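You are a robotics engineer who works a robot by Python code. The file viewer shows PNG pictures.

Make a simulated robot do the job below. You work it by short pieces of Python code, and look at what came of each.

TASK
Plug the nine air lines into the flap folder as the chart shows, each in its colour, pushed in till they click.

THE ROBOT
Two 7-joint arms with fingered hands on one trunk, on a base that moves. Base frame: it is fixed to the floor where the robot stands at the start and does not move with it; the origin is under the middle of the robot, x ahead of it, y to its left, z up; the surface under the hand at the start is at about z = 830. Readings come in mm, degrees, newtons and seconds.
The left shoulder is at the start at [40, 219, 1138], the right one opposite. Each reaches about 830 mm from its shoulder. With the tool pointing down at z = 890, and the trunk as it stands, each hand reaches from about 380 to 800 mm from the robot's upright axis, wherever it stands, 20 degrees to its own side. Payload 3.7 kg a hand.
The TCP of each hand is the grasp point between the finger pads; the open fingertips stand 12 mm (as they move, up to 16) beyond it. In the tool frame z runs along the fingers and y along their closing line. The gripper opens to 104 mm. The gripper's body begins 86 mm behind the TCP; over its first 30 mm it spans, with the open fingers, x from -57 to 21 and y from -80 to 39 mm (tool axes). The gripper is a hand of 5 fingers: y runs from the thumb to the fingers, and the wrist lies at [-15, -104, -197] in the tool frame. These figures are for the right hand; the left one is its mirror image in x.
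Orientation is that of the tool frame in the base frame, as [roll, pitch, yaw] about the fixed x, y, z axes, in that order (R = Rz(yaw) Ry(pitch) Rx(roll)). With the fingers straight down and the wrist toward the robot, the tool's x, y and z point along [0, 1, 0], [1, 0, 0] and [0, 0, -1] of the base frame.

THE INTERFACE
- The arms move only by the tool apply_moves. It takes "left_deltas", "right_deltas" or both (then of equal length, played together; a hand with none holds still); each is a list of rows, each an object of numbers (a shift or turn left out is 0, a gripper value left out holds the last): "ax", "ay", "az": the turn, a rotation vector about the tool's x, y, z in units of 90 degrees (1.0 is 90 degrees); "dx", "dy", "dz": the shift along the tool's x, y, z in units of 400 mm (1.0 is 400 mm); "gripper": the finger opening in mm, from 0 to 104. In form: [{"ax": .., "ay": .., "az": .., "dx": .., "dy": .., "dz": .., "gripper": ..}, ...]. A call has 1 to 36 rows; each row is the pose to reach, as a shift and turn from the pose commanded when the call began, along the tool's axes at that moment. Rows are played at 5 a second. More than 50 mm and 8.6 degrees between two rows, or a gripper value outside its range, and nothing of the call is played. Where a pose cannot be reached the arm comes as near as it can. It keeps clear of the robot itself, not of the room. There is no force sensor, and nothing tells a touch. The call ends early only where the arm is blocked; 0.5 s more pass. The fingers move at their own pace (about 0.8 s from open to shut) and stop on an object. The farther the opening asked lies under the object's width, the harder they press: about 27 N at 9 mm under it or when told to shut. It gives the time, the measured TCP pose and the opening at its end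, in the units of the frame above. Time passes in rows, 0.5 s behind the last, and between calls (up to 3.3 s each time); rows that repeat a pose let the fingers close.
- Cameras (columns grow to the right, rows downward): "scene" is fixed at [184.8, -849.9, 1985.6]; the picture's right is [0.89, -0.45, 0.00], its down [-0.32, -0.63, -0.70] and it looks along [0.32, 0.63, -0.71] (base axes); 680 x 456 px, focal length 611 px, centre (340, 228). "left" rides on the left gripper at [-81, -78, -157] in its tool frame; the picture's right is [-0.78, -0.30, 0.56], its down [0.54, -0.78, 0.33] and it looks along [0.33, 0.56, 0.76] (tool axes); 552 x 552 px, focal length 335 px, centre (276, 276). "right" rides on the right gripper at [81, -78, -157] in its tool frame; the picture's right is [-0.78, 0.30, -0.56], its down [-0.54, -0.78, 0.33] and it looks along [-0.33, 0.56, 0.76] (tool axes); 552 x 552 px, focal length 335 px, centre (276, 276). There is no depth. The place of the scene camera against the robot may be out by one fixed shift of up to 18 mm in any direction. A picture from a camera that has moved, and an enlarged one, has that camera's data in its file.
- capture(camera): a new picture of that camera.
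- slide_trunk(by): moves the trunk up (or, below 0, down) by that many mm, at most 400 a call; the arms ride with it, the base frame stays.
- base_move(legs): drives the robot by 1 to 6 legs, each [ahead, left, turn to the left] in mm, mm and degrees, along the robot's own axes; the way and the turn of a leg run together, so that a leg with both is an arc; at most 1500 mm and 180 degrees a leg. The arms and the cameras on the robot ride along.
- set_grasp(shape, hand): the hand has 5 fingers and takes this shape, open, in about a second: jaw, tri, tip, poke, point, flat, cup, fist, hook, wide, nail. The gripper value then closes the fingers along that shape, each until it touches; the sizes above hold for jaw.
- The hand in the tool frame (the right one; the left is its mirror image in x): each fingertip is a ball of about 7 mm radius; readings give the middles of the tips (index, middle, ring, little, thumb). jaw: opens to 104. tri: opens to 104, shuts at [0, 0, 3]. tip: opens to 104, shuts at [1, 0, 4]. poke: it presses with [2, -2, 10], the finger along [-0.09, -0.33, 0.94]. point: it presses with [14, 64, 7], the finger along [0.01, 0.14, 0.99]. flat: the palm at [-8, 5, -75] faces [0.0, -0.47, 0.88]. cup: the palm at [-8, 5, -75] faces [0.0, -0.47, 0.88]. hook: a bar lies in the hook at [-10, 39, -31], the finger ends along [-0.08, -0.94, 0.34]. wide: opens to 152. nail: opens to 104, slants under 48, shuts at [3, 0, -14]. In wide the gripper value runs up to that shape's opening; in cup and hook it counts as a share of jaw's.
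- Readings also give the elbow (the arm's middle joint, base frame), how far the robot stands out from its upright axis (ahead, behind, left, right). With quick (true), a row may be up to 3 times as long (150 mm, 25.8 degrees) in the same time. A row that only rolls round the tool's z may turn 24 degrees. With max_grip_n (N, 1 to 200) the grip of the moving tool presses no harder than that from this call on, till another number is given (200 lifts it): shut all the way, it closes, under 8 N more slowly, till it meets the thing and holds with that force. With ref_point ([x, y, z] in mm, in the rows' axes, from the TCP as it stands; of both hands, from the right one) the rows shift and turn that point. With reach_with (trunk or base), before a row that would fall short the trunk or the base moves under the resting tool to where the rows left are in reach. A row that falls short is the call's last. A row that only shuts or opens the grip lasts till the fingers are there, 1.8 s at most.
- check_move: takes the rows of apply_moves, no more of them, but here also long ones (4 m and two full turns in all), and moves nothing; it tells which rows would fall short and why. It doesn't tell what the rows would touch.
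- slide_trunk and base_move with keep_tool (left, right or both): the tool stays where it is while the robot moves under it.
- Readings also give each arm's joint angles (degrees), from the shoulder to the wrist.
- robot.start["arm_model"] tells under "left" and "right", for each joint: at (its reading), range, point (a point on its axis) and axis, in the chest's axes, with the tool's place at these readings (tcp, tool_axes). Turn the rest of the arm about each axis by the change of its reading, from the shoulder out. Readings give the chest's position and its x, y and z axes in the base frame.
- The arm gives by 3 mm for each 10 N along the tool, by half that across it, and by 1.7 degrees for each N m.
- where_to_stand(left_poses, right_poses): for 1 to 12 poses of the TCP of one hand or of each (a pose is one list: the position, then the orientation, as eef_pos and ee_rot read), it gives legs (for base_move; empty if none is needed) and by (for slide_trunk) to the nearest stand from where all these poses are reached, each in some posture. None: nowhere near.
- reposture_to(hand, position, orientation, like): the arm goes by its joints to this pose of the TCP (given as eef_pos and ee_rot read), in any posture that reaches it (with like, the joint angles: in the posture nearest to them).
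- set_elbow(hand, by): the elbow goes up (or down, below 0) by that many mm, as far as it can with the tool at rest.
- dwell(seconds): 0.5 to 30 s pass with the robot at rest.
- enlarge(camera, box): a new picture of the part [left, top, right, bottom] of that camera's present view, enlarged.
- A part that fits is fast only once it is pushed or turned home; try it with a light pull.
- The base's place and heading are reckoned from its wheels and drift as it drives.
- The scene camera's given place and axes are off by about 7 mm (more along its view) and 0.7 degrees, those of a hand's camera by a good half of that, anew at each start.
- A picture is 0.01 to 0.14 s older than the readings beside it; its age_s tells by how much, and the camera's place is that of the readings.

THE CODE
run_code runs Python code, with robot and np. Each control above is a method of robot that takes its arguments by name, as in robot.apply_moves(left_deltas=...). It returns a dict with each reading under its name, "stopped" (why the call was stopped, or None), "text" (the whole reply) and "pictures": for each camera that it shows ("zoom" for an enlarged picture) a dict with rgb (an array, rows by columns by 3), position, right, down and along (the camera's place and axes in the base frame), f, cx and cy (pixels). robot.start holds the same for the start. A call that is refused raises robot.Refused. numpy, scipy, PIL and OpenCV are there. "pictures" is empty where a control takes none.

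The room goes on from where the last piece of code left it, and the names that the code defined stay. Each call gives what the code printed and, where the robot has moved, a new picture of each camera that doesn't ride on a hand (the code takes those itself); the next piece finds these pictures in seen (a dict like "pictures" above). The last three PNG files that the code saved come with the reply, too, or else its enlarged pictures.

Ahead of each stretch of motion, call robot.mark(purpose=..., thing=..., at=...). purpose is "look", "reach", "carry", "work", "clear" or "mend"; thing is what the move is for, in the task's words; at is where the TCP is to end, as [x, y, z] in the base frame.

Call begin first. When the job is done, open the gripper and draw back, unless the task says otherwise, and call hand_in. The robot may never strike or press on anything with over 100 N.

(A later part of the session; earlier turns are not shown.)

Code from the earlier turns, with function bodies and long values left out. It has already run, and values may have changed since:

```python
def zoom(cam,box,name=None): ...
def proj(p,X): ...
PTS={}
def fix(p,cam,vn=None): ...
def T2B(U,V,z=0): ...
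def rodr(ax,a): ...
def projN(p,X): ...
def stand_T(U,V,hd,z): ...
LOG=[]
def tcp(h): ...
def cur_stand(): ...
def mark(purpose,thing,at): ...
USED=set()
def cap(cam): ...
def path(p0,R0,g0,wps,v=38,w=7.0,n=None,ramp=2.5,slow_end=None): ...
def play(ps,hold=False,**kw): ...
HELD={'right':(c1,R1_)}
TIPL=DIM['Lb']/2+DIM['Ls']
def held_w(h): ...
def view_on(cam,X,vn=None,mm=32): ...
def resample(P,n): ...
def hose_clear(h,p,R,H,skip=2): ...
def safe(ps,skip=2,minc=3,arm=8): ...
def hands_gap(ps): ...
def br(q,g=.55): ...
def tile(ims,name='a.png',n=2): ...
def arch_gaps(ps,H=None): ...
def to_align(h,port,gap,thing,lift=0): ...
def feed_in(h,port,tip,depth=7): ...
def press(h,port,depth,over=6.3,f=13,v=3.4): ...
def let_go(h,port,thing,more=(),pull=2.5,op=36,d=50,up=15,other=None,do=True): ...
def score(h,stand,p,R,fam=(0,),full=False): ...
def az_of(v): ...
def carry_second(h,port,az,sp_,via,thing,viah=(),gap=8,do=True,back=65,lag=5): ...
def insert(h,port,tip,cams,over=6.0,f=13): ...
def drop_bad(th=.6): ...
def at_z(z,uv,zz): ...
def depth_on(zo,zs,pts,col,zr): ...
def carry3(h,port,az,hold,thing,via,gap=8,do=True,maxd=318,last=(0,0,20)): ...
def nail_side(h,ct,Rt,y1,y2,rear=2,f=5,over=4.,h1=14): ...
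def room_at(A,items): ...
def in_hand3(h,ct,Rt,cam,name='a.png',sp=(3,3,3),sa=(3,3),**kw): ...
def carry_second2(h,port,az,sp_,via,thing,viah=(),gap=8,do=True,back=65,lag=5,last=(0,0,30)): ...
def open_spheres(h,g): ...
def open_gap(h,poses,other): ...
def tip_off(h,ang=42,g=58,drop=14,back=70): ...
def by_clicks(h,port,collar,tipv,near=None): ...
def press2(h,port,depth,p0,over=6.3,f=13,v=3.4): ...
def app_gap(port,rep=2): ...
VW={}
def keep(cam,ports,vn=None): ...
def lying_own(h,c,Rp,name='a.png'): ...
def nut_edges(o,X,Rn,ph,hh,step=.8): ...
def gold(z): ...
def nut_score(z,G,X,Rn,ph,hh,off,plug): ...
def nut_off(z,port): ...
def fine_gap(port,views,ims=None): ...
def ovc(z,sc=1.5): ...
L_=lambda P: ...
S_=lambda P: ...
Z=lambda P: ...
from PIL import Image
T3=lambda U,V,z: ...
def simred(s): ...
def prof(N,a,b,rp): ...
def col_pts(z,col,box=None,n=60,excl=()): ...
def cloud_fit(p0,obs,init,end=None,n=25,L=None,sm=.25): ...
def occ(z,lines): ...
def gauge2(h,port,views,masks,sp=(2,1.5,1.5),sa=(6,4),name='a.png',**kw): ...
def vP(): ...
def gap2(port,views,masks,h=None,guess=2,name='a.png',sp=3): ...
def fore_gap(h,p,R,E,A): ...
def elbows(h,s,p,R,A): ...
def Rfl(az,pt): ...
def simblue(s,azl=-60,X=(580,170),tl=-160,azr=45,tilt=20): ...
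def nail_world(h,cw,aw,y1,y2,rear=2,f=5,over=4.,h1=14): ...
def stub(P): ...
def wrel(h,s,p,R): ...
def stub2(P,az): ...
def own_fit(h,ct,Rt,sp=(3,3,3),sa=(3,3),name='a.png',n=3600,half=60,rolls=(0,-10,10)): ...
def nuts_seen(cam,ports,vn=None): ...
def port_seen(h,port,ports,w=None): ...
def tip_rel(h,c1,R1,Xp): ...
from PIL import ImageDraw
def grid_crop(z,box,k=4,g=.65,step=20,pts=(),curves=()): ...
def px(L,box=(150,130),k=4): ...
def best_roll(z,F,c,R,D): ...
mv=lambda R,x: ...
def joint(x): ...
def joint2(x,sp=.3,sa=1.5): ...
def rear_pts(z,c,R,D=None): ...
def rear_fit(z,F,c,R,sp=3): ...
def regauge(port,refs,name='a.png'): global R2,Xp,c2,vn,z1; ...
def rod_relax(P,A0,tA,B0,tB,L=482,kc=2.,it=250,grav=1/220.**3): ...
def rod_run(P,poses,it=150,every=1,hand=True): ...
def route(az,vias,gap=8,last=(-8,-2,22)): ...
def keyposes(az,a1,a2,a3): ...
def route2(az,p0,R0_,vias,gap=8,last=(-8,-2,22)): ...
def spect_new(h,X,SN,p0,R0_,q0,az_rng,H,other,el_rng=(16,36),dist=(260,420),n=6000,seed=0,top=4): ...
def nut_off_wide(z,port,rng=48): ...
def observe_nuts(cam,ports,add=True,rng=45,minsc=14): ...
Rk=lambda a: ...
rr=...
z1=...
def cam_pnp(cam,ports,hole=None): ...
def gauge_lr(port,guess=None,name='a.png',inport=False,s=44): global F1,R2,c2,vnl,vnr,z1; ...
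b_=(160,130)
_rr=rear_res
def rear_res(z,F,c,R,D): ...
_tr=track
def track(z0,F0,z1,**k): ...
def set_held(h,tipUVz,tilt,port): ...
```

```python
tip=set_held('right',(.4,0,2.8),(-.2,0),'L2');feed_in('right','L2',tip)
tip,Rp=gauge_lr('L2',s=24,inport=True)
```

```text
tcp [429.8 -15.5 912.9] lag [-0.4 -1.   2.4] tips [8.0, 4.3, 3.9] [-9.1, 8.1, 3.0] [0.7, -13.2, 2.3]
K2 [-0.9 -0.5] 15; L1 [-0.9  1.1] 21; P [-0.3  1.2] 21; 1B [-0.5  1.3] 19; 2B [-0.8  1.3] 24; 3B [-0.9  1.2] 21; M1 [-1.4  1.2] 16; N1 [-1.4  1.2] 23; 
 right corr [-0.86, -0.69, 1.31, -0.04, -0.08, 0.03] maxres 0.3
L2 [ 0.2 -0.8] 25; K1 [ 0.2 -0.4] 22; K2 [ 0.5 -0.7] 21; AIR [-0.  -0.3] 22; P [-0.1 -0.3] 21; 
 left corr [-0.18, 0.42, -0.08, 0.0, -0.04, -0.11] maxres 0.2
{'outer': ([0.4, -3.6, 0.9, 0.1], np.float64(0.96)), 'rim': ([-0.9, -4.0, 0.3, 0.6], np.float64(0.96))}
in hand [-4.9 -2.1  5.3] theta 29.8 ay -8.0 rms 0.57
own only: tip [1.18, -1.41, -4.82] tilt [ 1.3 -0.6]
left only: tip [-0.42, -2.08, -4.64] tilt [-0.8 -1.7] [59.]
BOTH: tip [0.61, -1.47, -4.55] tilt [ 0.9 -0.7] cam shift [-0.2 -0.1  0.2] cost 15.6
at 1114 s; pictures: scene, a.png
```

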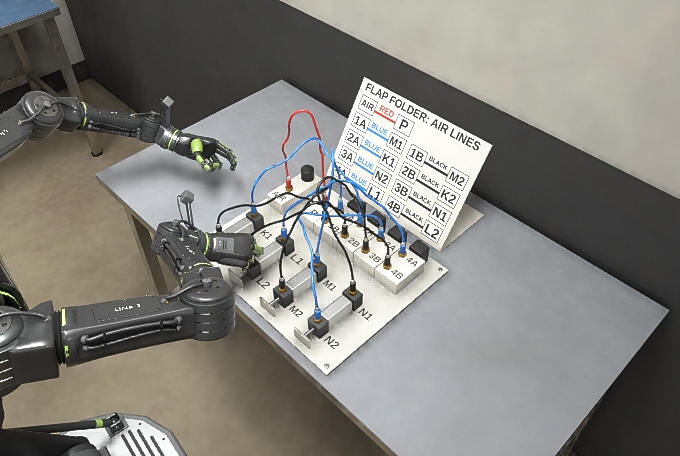

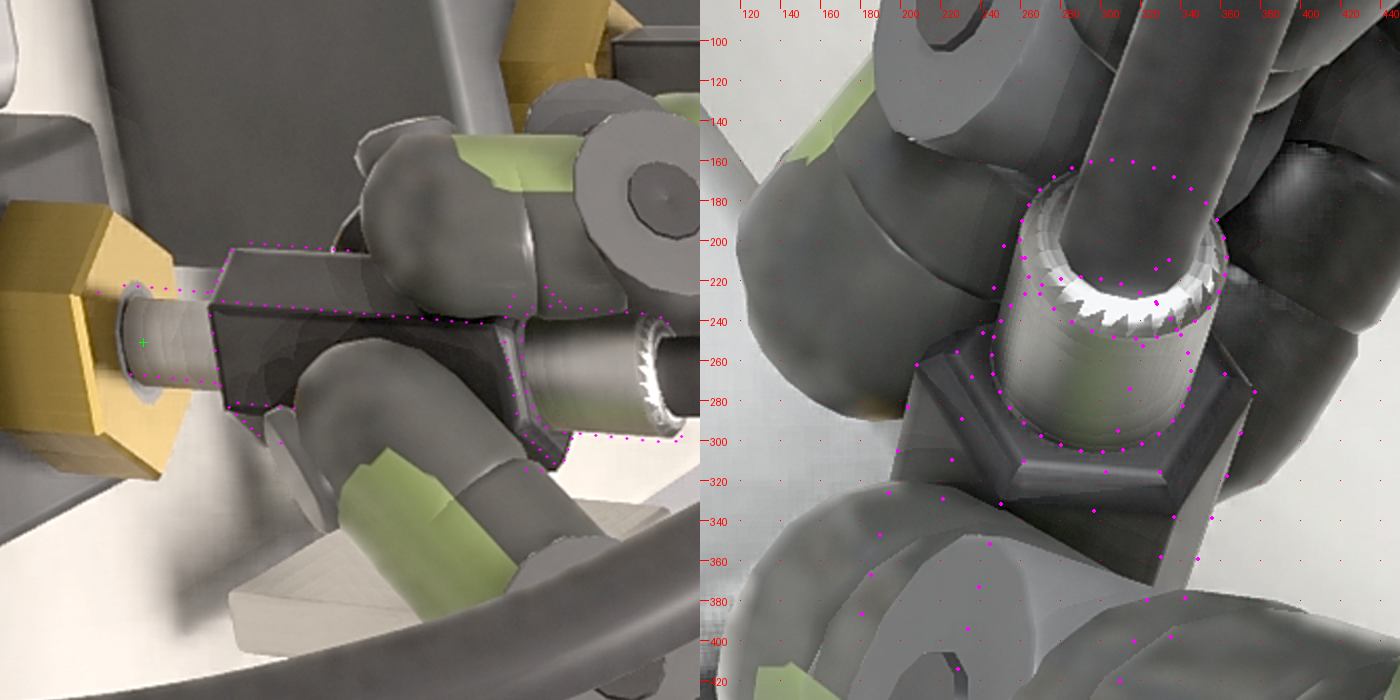

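```python
press('right','L2',4.8)
tip,Rp=gauge_lr('L2',s=40,inport=True)
```

```text
tcp [432.1 -15.3 901. ] lag [ 1.2 -1.7  6. ] tips [8.9, 3.6, 4.9] [-8.2, 7.2, 3.0] [3.8, -13.6, 2.7]
K2 [-5.2  1. ] 15; L1 [-3.   1.3] 21; P [-2.3  1. ] 12; 1B [-2.3  1.1] 22; 2B [-2.2  1.1] 24; 3B [-2.1  1. ] 21; M1 [-2.9  1.1] 13; N1 [-2.4  0.9] 23; 
 right corr [-0.53, -2.25, 1.01, -0.01, -0.06, 0.0] maxres 0.6
L2 [-0.  -0.9] 20; K1 [ 0.1 -0.4] 22; K2 [ 0.4 -0.8] 21; AIR [-0.  -0.3] 22; P [-0.1 -0.3] 22; 
 left corr [-0.11, 0.73, -0.19, -0.05, -0.03, -0.13] maxres 0.4
{'outer': ([-14.7, -6.1, 3.8, 10.1], np.float64(0.74)), 'rim': ([-21.6, -5.3, -2.2, 10.7], np.float64(0.77))}
in hand [-4.1 -2.5  4.6] theta 32.7 ay -6.8 rms 1.68
own only: tip [1.57, -1.68, -15.1] tilt [ 0.  -3.3]
left only: tip [-0.25, -1.68, -13.92] tilt [-1.7 -4.4] [40.]
BOTH: tip [0.31, -1.74, -14.08] tilt [-0.7 -3.8] cam shift [-0.4 -0.1  0.3] cost 42.8
at 1116 s; pictures: scene, a.png
```

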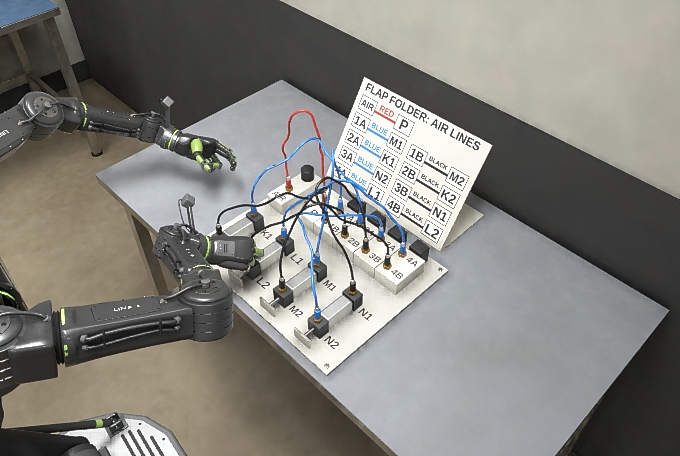

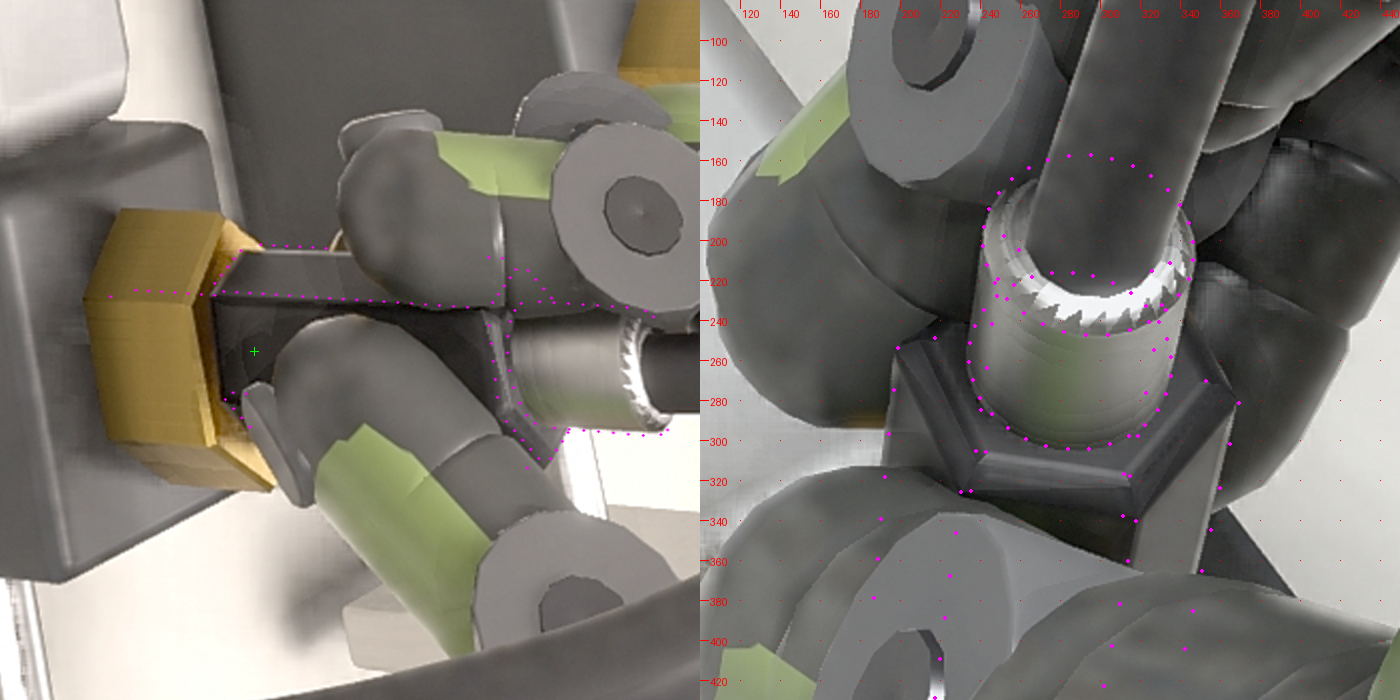

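```python
USED.add('L2');p,R=tcp('right');pf_=T3(318,-92,985)
ps=let_go('right','L2','black air line 4B-L2',more=[(pf_,R,50,26)],d=50,up=10,do=False)
Hf=resample(rr[-1],100);print([hose_clear('right',q,r,Hf,0)[0] for q,r,_ in ps['right']],[int(score('right',stand_T(*cur_stand()),q,r)) for q,r,_ in ps['right']])
```

```text
right 16 rows {'table': 78, 'board': 24, 'chart': 369, 'wall': 613, 'plugs': 55} arm 184 q [  85.   37. -106.  132.   23.  -99.  149.] elbow [ 128. -351. 1191.] margin 12 max j2 37
233 {}
[-8, -10, -10, -10, -10, -10, -7, 0, 14, 24, 33, 41, 51, 66, 77, 82] [28, 29, 29, 29, 29, 29, 29, 29, 27, 25, 27, 24, 21, 16, 13, 12]
at 1116 s; pictures: scene
```

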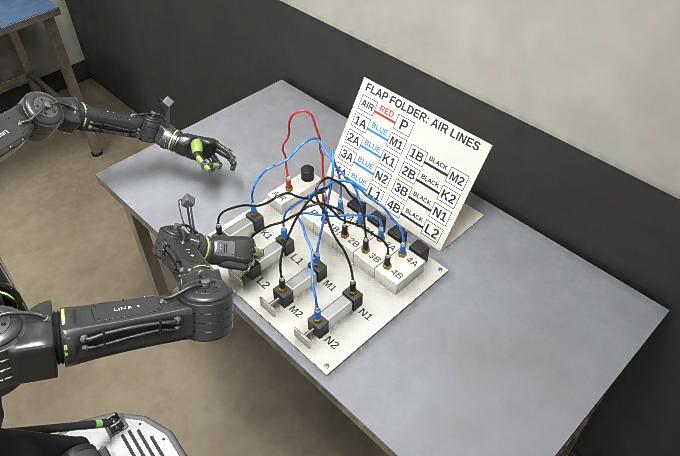

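```python
ps=let_go('right','L2','black air line 4B-L2',more=[(pf_,R,50,26)],d=50,up=10,do=True)
ir=cap('right');il=cap('left');tile([il['rgb'],ir['rgb']],'a.png',2)
VW['L2']=[];keep('left',['L2']);keep('right',['L2']);ims=[];fine_gap('L2',VW['L2'],ims);tile(ims,'b.png',2)
```

```text
right 16 rows {'table': 78, 'board': 24, 'chart': 369, 'wall': 613, 'plugs': 55} arm 184 q [  85.   37. -106.  132.   23.  -99.  149.] elbow [ 128. -351. 1191.] margin 12 max j2 37
233 {}
right t 1120.7 tcp [317.1 -91.9 985.6] gap 48.7 q [  85.   38. -106.  132.   23. -100.  149.] elbow [ 126.6 -350.6 1191. ] chest z 1219.8
   err [-0.9  0.1  0.6] [ 0.1 -0.1 -0.1]
L2 kept left 365
L2 kept right 273
L2 front [[0.45, -0.29, -0.2], [0.45, -0.29, -0.21], [0.45, -0.29, -0.21]] tilt [-2.   1.2] [85. 80.]
at 1121 s; pictures: scene, a.png, b.png
```

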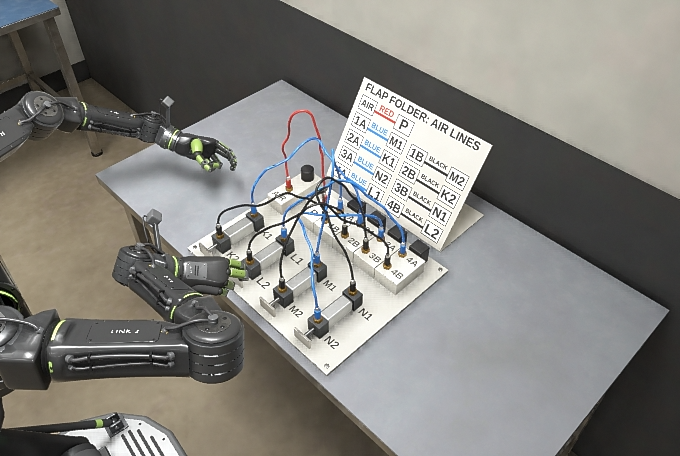

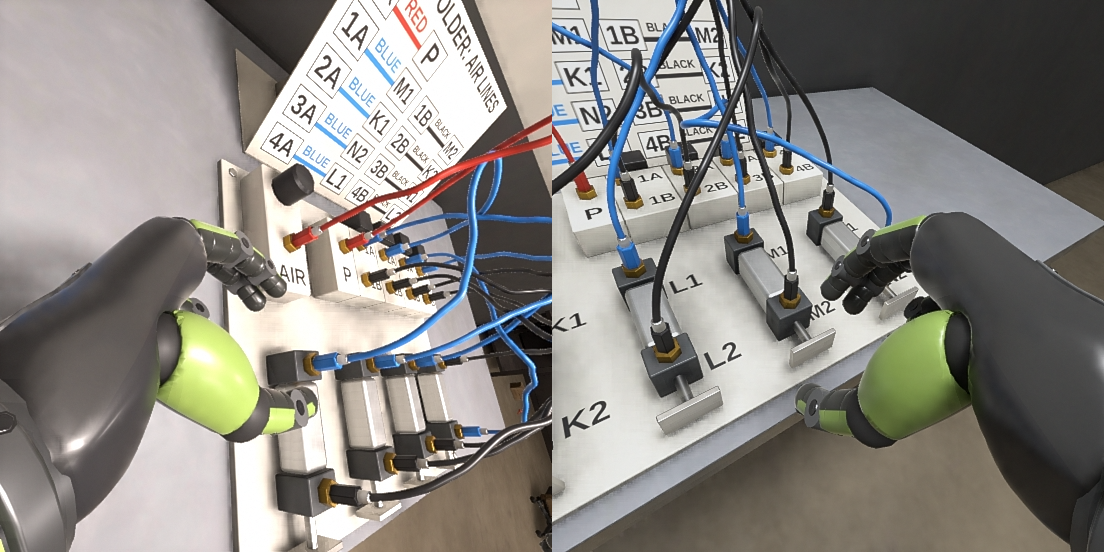

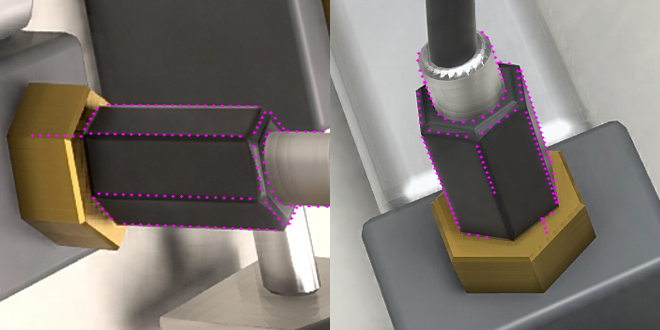

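```python
ALL=['AIR','P','1A','2A','3A','4A','1B','2B','3B','4B','K1','K2','L1','L2','M1','M2','N1','N2']
vnl=cam_pnp('left',['L2','K1','K2','AIR','P']);vnr=cam_pnp('right',['L2','L1','M2','M1','N1','P','1B','4B'])
FV={};rows={'left':[],'right':[],'scene':[]}
def lab(z,n,mm=26,size=260):
    X=PTS[n]+[0,0,8];uv=proj(z,X);r=mm*z['f']/((X-z['position'])@z['along']);up=proj(z,X+[0,0,10])-uv;im=Image.fromarray(np.asarray(br(z,.75))).rotate(np.degrees(np.arctan2(up[0],-up[1])),center=tuple(uv),resample=Image.BICUBIC).crop((int(uv[0]-r),int(uv[1]-r),int(uv[0]+r),int(uv[1]+r))).resize((size,size),Image.BICUBIC);ImageDraw.Draw(im).text((4,4),n,fill=(255,0,255));return np.asarray(im)
for cam,vn_ in (('left',vnl),('right',vnr),('scene',None)):
    pf=fix(cap(cam),cam,vn_)
    for n in ALL:
        X=PTS[n]+[0,0,13];uv=proj(pf,X)
        if cam=='scene' or (15<uv[0]<537 and 15<uv[1]<537):
            z=view_on(cam,X,vn_);FV[n,cam]=z;rows[cam].append(lab(z,n))
tile(rows['left'],'a.png',6);tile(rows['right'],'b.png',6);tile(rows['scene'],'c.png',6)
```

```text
L2 [ 0.1 -0.8] 22; K1 [ 0.1 -0.4] 22; K2 [ 0.5 -0.7] 21; AIR [-0.  -0.3] 22; P [-0.1 -0.3] 22; 
 left corr [-0.19, 0.52, -0.15, -0.02, -0.05, -0.12] maxres 0.4
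L2 [-0.9 -0.1] 23; L1 [-1.  -0.3] 22; M2 [-0.6 -0.3] 21; M1 [-0.6 -0.4] 21; N1 [-0.5 -0.4] 20; P [-1.2 -0.6] 23; 1B [-0.9 -0.6] 23; 4B [-0.5 -0.5] 22; 
 right corr [0.38, -0.18, -0.35, -0.05, 0.07, -0.06] maxres 0.2
at 1121 s; pictures: a.png, b.png, c.png
```

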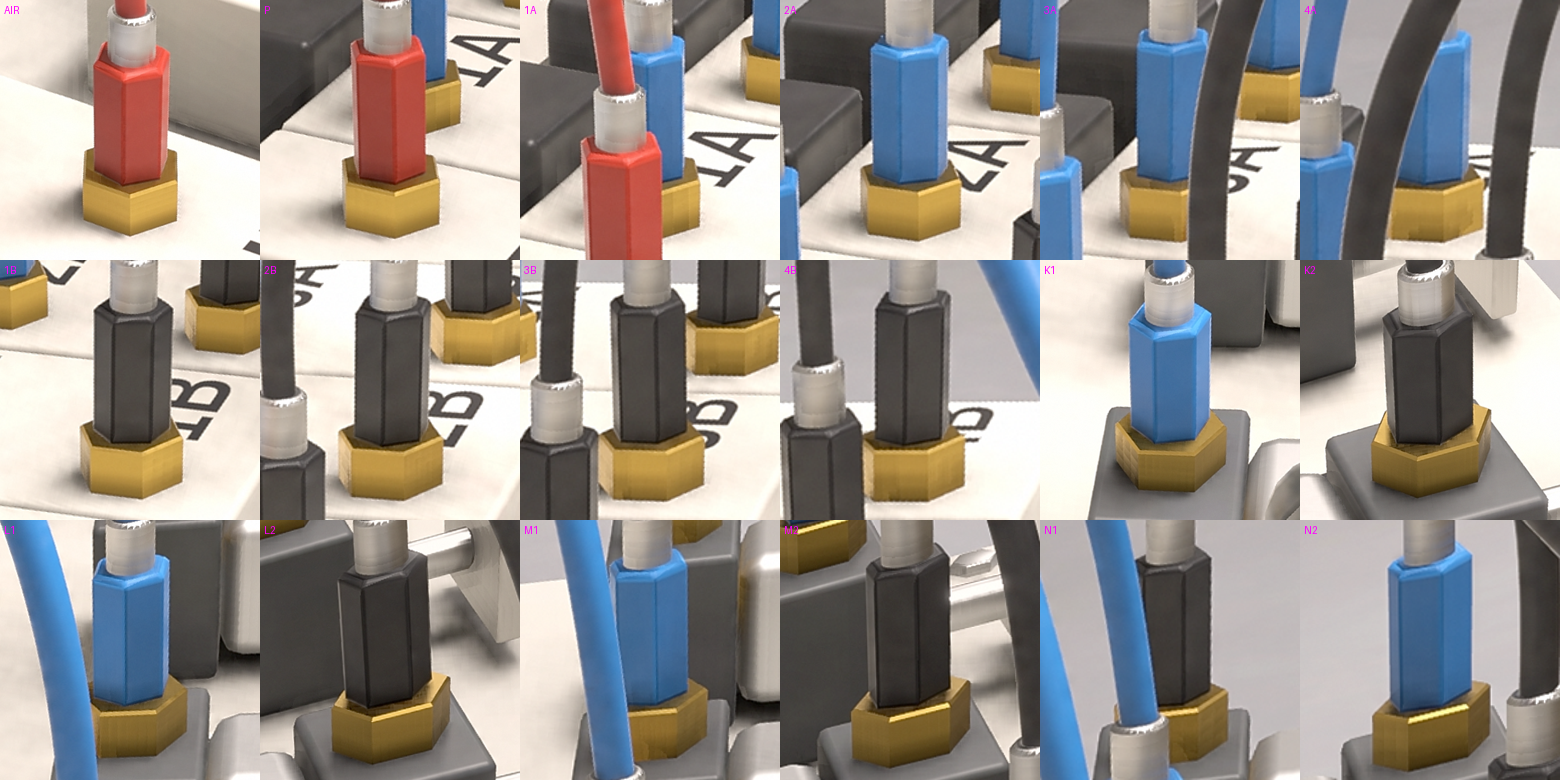

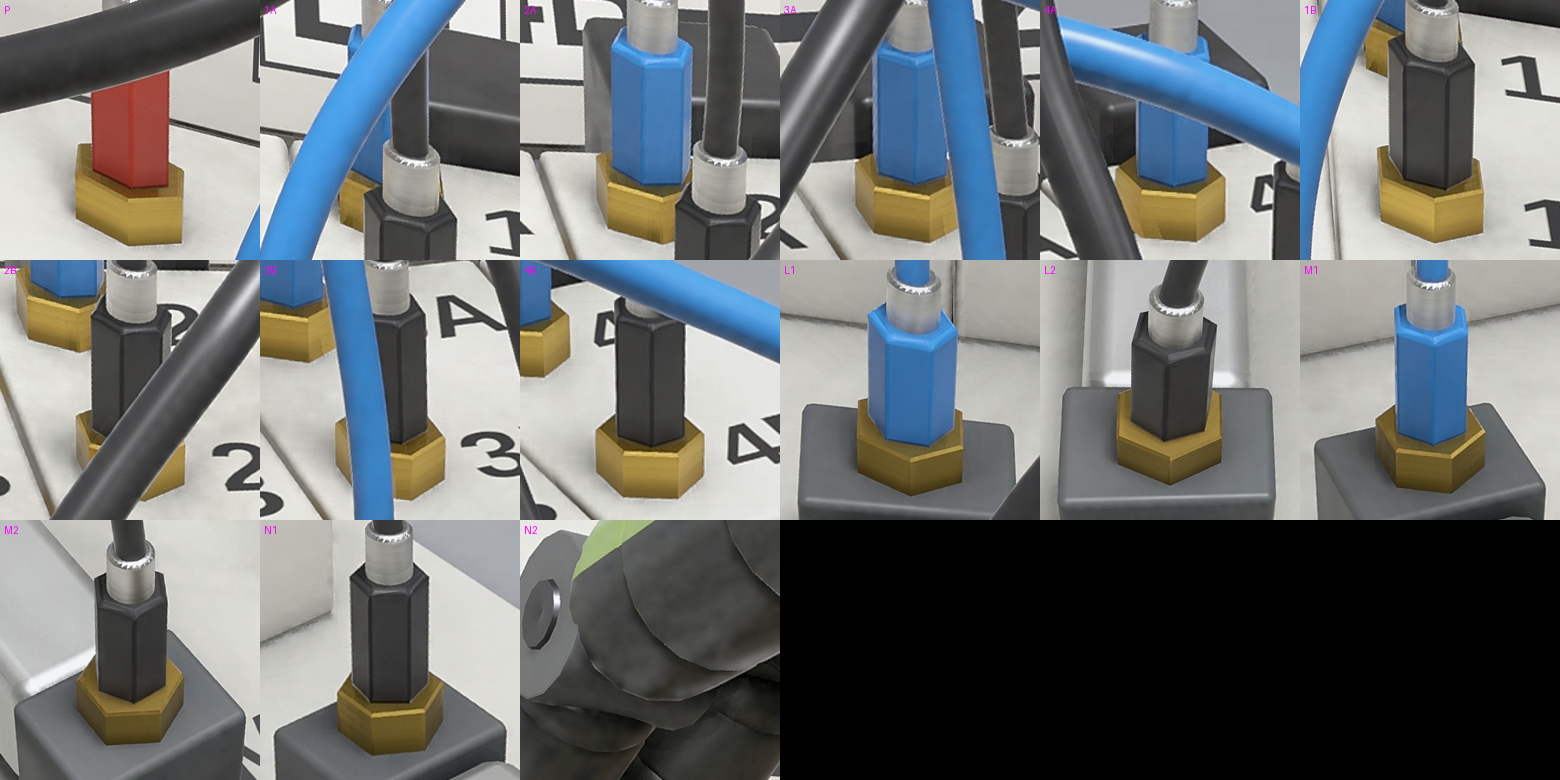

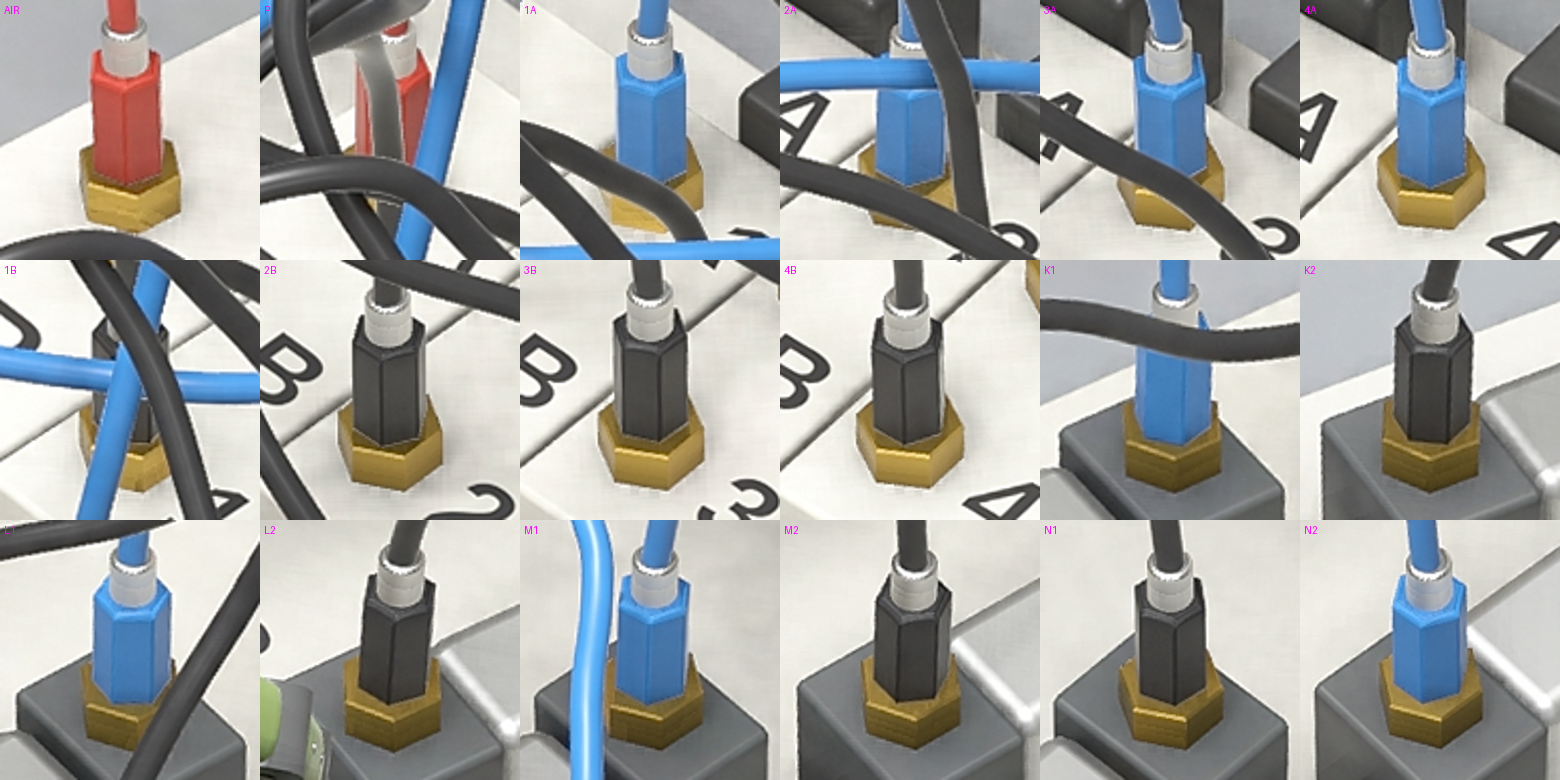

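```python
best={'AIR':'left scene','P':'left right','1A':'left scene','2A':'left right','3A':'left right','4A':'left scene','1B':'left right','2B':'left scene','3B':'left scene','4B':'left right','K1':'left scene','K2':'left scene','L1':'left right','L2':'left right','M1':'left right','M2':'left right','N1':'right scene','N2':'left scene'}
import io,contextlib
GAPS={}
for n in ALL:
    with contextlib.redirect_stdout(io.StringIO()): GAPS[n]=round(float(fine_gap(n,[FV[n,c_] for c_ in best[n].split()])),1)
print(GAPS)
tile([robot.start['pictures']['scene']['rgb'],cap('scene')['rgb']],'a.png',2)
```

```text
{'AIR': -0.1, 'P': -0.3, '1A': -0.2, '2A': -0.2, '3A': 0.6, '4A': -0.2, '1B': -0.3, '2B': -0.4, '3B': 0.2, '4B': -0.1, 'K1': -0.4, 'K2': -0.3, 'L1': -0.4, 'L2': -0.2, 'M1': -0.3, 'M2': -0.2, 'N1': -0.2, 'N2': -0.2}
at 1121 s; pictures: a.png
```

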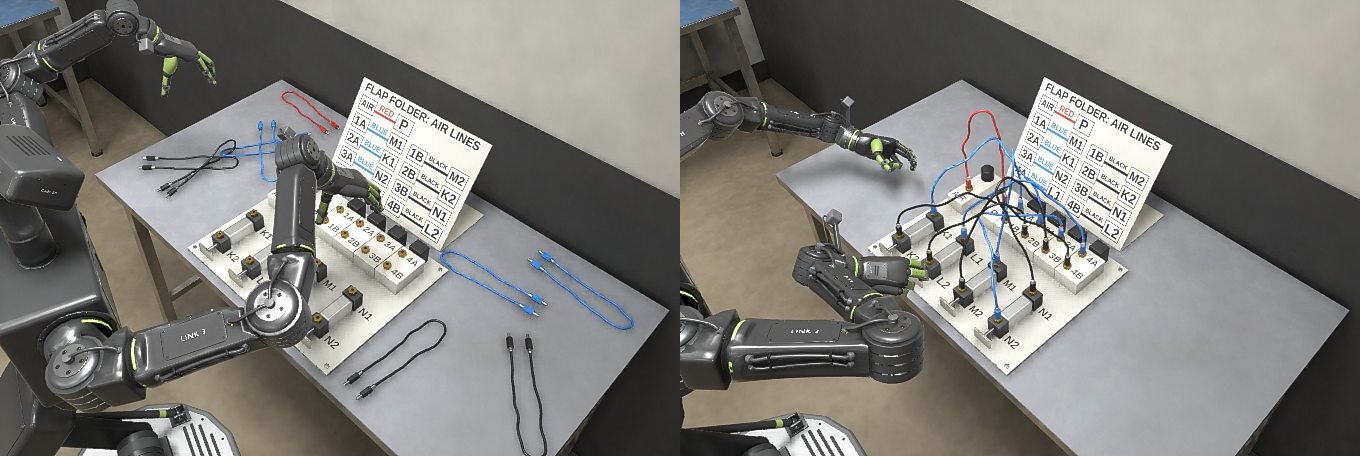

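```python
ims=[]
for n in ('3A','3B'):
    for cs in (('left','right','scene'),('right','scene'),('left','scene')):
        fine_gap(n,[FV[n,c_] for c_ in cs],ims if len(cs)==3 else None)
tile(ims,'a.png',3)
```

```text
3A front [[-0.06, -0.02, 0.56], [-0.02, -0.04, 0.54], [-0.24, -0.53, 0.59]] tilt [ 1.  -0.4] [58. 53. 67.]
3A front [[0.01, -0.1, 0.38], [-0.04, -0.13, 0.38], [0.05, -0.5, 0.23]] tilt [ 0.6 -0.8] [51. 71.]
3A front [[-0.24, -0.41, 0.62], [-0.27, -0.67, 0.6], [-0.1, -0.32, 0.61]] tilt [ 0.7 -1. ] [59. 78.]
3B front [[0.12, 0.29, 0.24], [0.13, 0.27, 0.25], [0.13, 0.28, 0.24]] tilt [-0.9 -1.1] [89. 41. 83.]
3B front [[0.2, 0.42, 0.34], [0.15, 0.36, 0.32], [0.18, 0.37, 0.32]] tilt [-0.6 -0.8] [45. 81.]
3B front [[0.13, 0.38, 0.23], [0.13, 0.36, 0.24], [0.13, 0.35, 0.23]] tilt [-0.9 -0.9] [91. 83.]
at 1121 s; pictures: a.png
```

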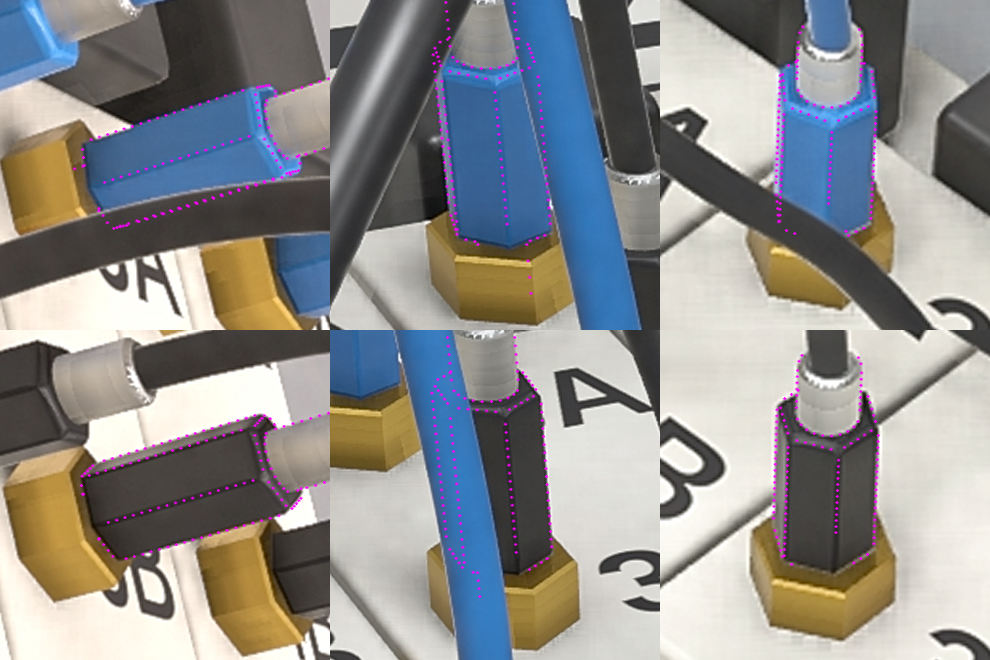

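```python
print({k:[(int((PTS[k]-z['position'])@z['along']),int(np.degrees(np.arcsin((z['position']-PTS[k])[2]/np.linalg.norm(z['position']-PTS[k]))))) for z in v] for k,v in VW.items()})
ims=[]
for n in ('3A','3B','2A','4A'):
    if VW.get(n): fine_gap(n,VW[n][:4],ims if n in ('3A','3B') else None)
if ims: tile(ims,'a.png',4)
print(type(LOG),len(LOG))
```

```text
{'3B': [(1497, 47), (595, 58), (662, 50), (466, 64), (213, 51)], '4A': [(1488, 47), (586, 59)], 'L1': [(1526, 46)], 'AIR': [(357, 41), (1654, 41)], 'P': [(430, 32)], '2A': [(1560, 45)], 'K1': [(1586, 43)], '4B': [(1461, 48)], 'L2': [(373, 27), (282, 55)]}
3B front [[0.25, 0.43, 0.32], [0.23, 0.31, 0.31], [0.23, 0.31, 0.31]] tilt [-0.7 -0.8] [83. 48. 59. 86.]
2A front [[-0.49, 0.07, -0.39], [-0.04, 0.5, -1.11], [-0.28, 0.08, -0.11]] tilt [-1.4  1.5] [61.]
4A front [[0.05, 0.09, -0.17], [0.05, 0.08, -0.15], [0.28, 0.34, -0.05]] tilt [1.  0.9] [55. 85.]
<class 'list'> 0
at 1121 s; pictures: a.png
```

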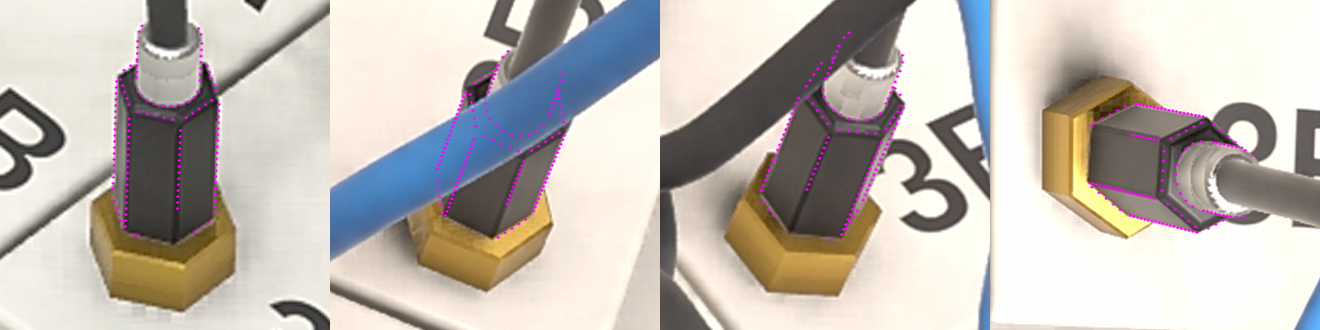

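```python
import linecache,re
fn=press.__code__.co_filename;print(fn,gauge_lr.__code__.co_filename)
pat=re.sub(r'\d+',r'\\d+',re.escape(fn));ks=sorted([k for k in linecache.cache if re.fullmatch(pat,k)],key=lambda k:int(re.findall(r'\d+',k)[-1]));print(len(ks))
SRC={int(re.findall(r'\d+',k)[-1]):''.join(linecache.getlines(k)) for k in ks}
print([i for i,s in SRC.items() if "'3A'" in s][:40]);print([i for i,s in SRC.items() if "'3B'" in s][:60])
```

```text
code186 code574
587
[4, 6, 7, 15, 16, 26, 30, 32, 39, 51, 55, 62, 66, 74, 76, 77, 78, 79, 80, 81, 82, 83, 84, 85, 86, 87, 95, 96, 106, 107, 108, 109, 110, 112, 125, 135, 180, 181, 189, 237]
[4, 6, 7, 15, 83, 191, 300, 301, 315, 319, 330, 334, 335, 336, 337, 354, 357, 358, 359, 360, 361, 362, 363, 364, 365, 366, 368, 369, 370, 372, 376, 377, 378, 381, 397, 408, 533, 537, 538, 540, 541, 542, 543, 544, 545, 548, 555, 557, 569, 574, 582, 583, 584, 585, 586]
at 1121 s; pictures: none, as the robot has not moved
```

```python
pl,Rl=tcp('left');pr,Rr=tcp('right');eL=T3(490,305,1050);eR=T3(300,-150,1040)
pL=path(pl,Rl,54,[(eL,Rl,80,28)]);pR=path(pr,Rr,50,[(eR,Rr,80,28)],n=len(pL));ps={'left':pL,'right':pR}
ok=safe(ps);print(hands_gap(ps),arch_gaps(ps),[int(score('right',stand_T(*cur_stand()),q,r)) for q,r,_ in pR],[int(score('left',stand_T(*cur_stand()),q,r)) for q,r,_ in pL])
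if ok:
    mark('clear','the nine air lines',eL);play(ps)
    zs=zoom('scene',[185,70,505,380]);tile([np.asarray(br(zs,.9))],'a.png',1)
    vnl=cam_pnp('left',['L2','K1','K2','AIR','P']);pf=fix(cap('left'),'left',vnl)
    tile([lab(view_on('left',PTS[n]+[0,0,13],vnl),n) for n in ALL if 15<proj(pf,PTS[n])[0]<537 and 15<proj(pf,PTS[n])[1]<537],'b.png',6)
```

```text
left 8 rows {'table': 85, 'board': 132, 'chart': 286, 'wall': 473, 'plugs': 137} arm 188 q [ 105.   55. -141.   67.   25.   48.  166.] elbow [ 156.  520. 1255.] margin 5 max j2 54
right 8 rows {'table': 175, 'board': 129, 'chart': 507, 'wall': 729, 'plugs': 116} arm 307 q [  93.   53. -103.  140.   30.  -95.  141.] elbow [  67. -406. 1226.] margin 3 max j2 52
369 {} [11, 10, 9, 7, 6, 4, 4, 3] [16, 21, 28, 34, 40, 45, 48, 49]
left t 1122.8 tcp [ 491.6  305.7 1050.2] gap 81.1 q [ 102.   56. -137.   67.   21.   47.  168.] elbow [ 152.8  524.6 1252.7] chest z 1224.6
   err [1.6 0.7 0.2] [-0.   0.   0.1]
right t 1122.8 tcp [ 300.5 -151.2 1039.1] gap 79.1 q [  92.   53. -103.  140.   29.  -95.  142.] elbow [  65.4 -406.7 1232. ] chest z 1224.6
   err [ 0.5 -1.2 -0.9] [-0.2  0.   0. ]
L2 [-0.  -0.4] 17; K1 [ 0.1 -0.3] 19; K2 [-1.4  0.1] 2; AIR [-0.  -0.3] 20; P [-0.1 -0.3] 20; 
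 left corr [-0.2, 0.18, 0.03, -0.01, 0.01, -0.05] maxres 0.2
at 1123 s; pictures: scene, a.png, b.png
```

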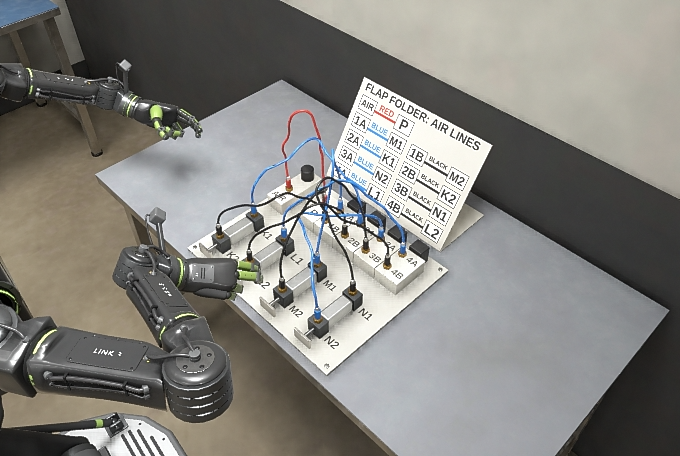

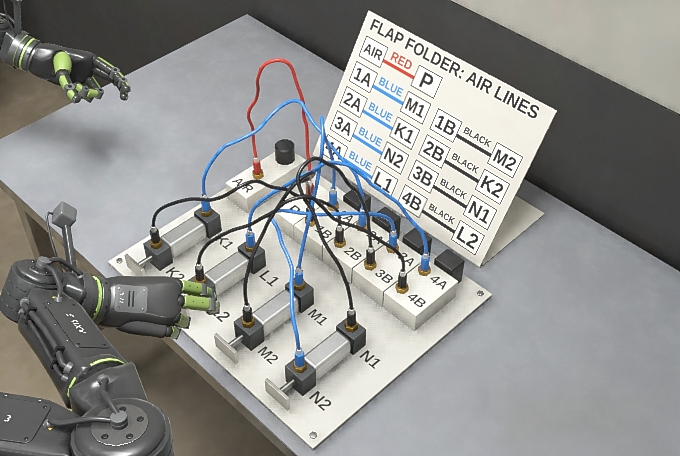

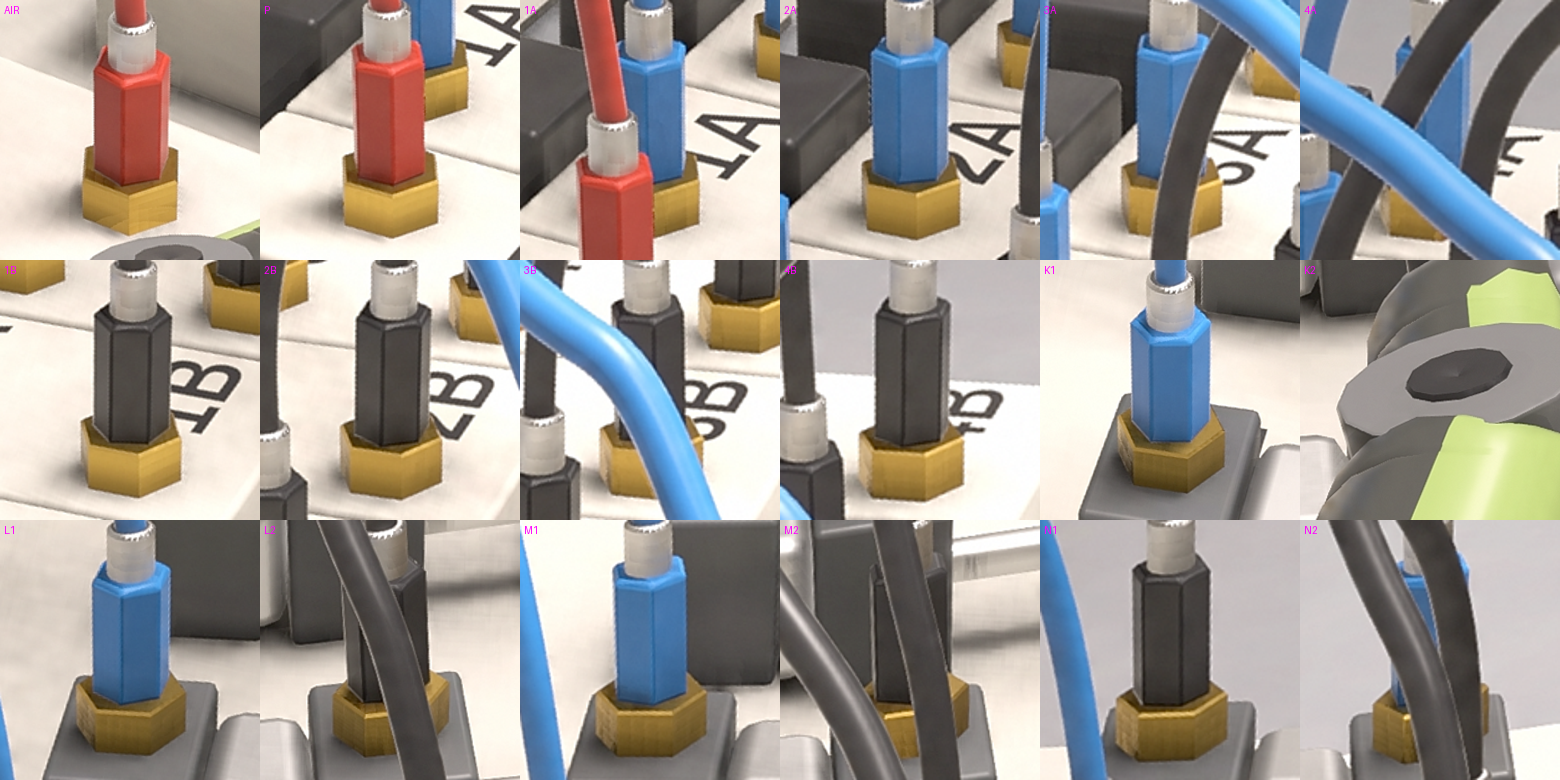

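Request:
hand_in()

```text
Handed in.
```

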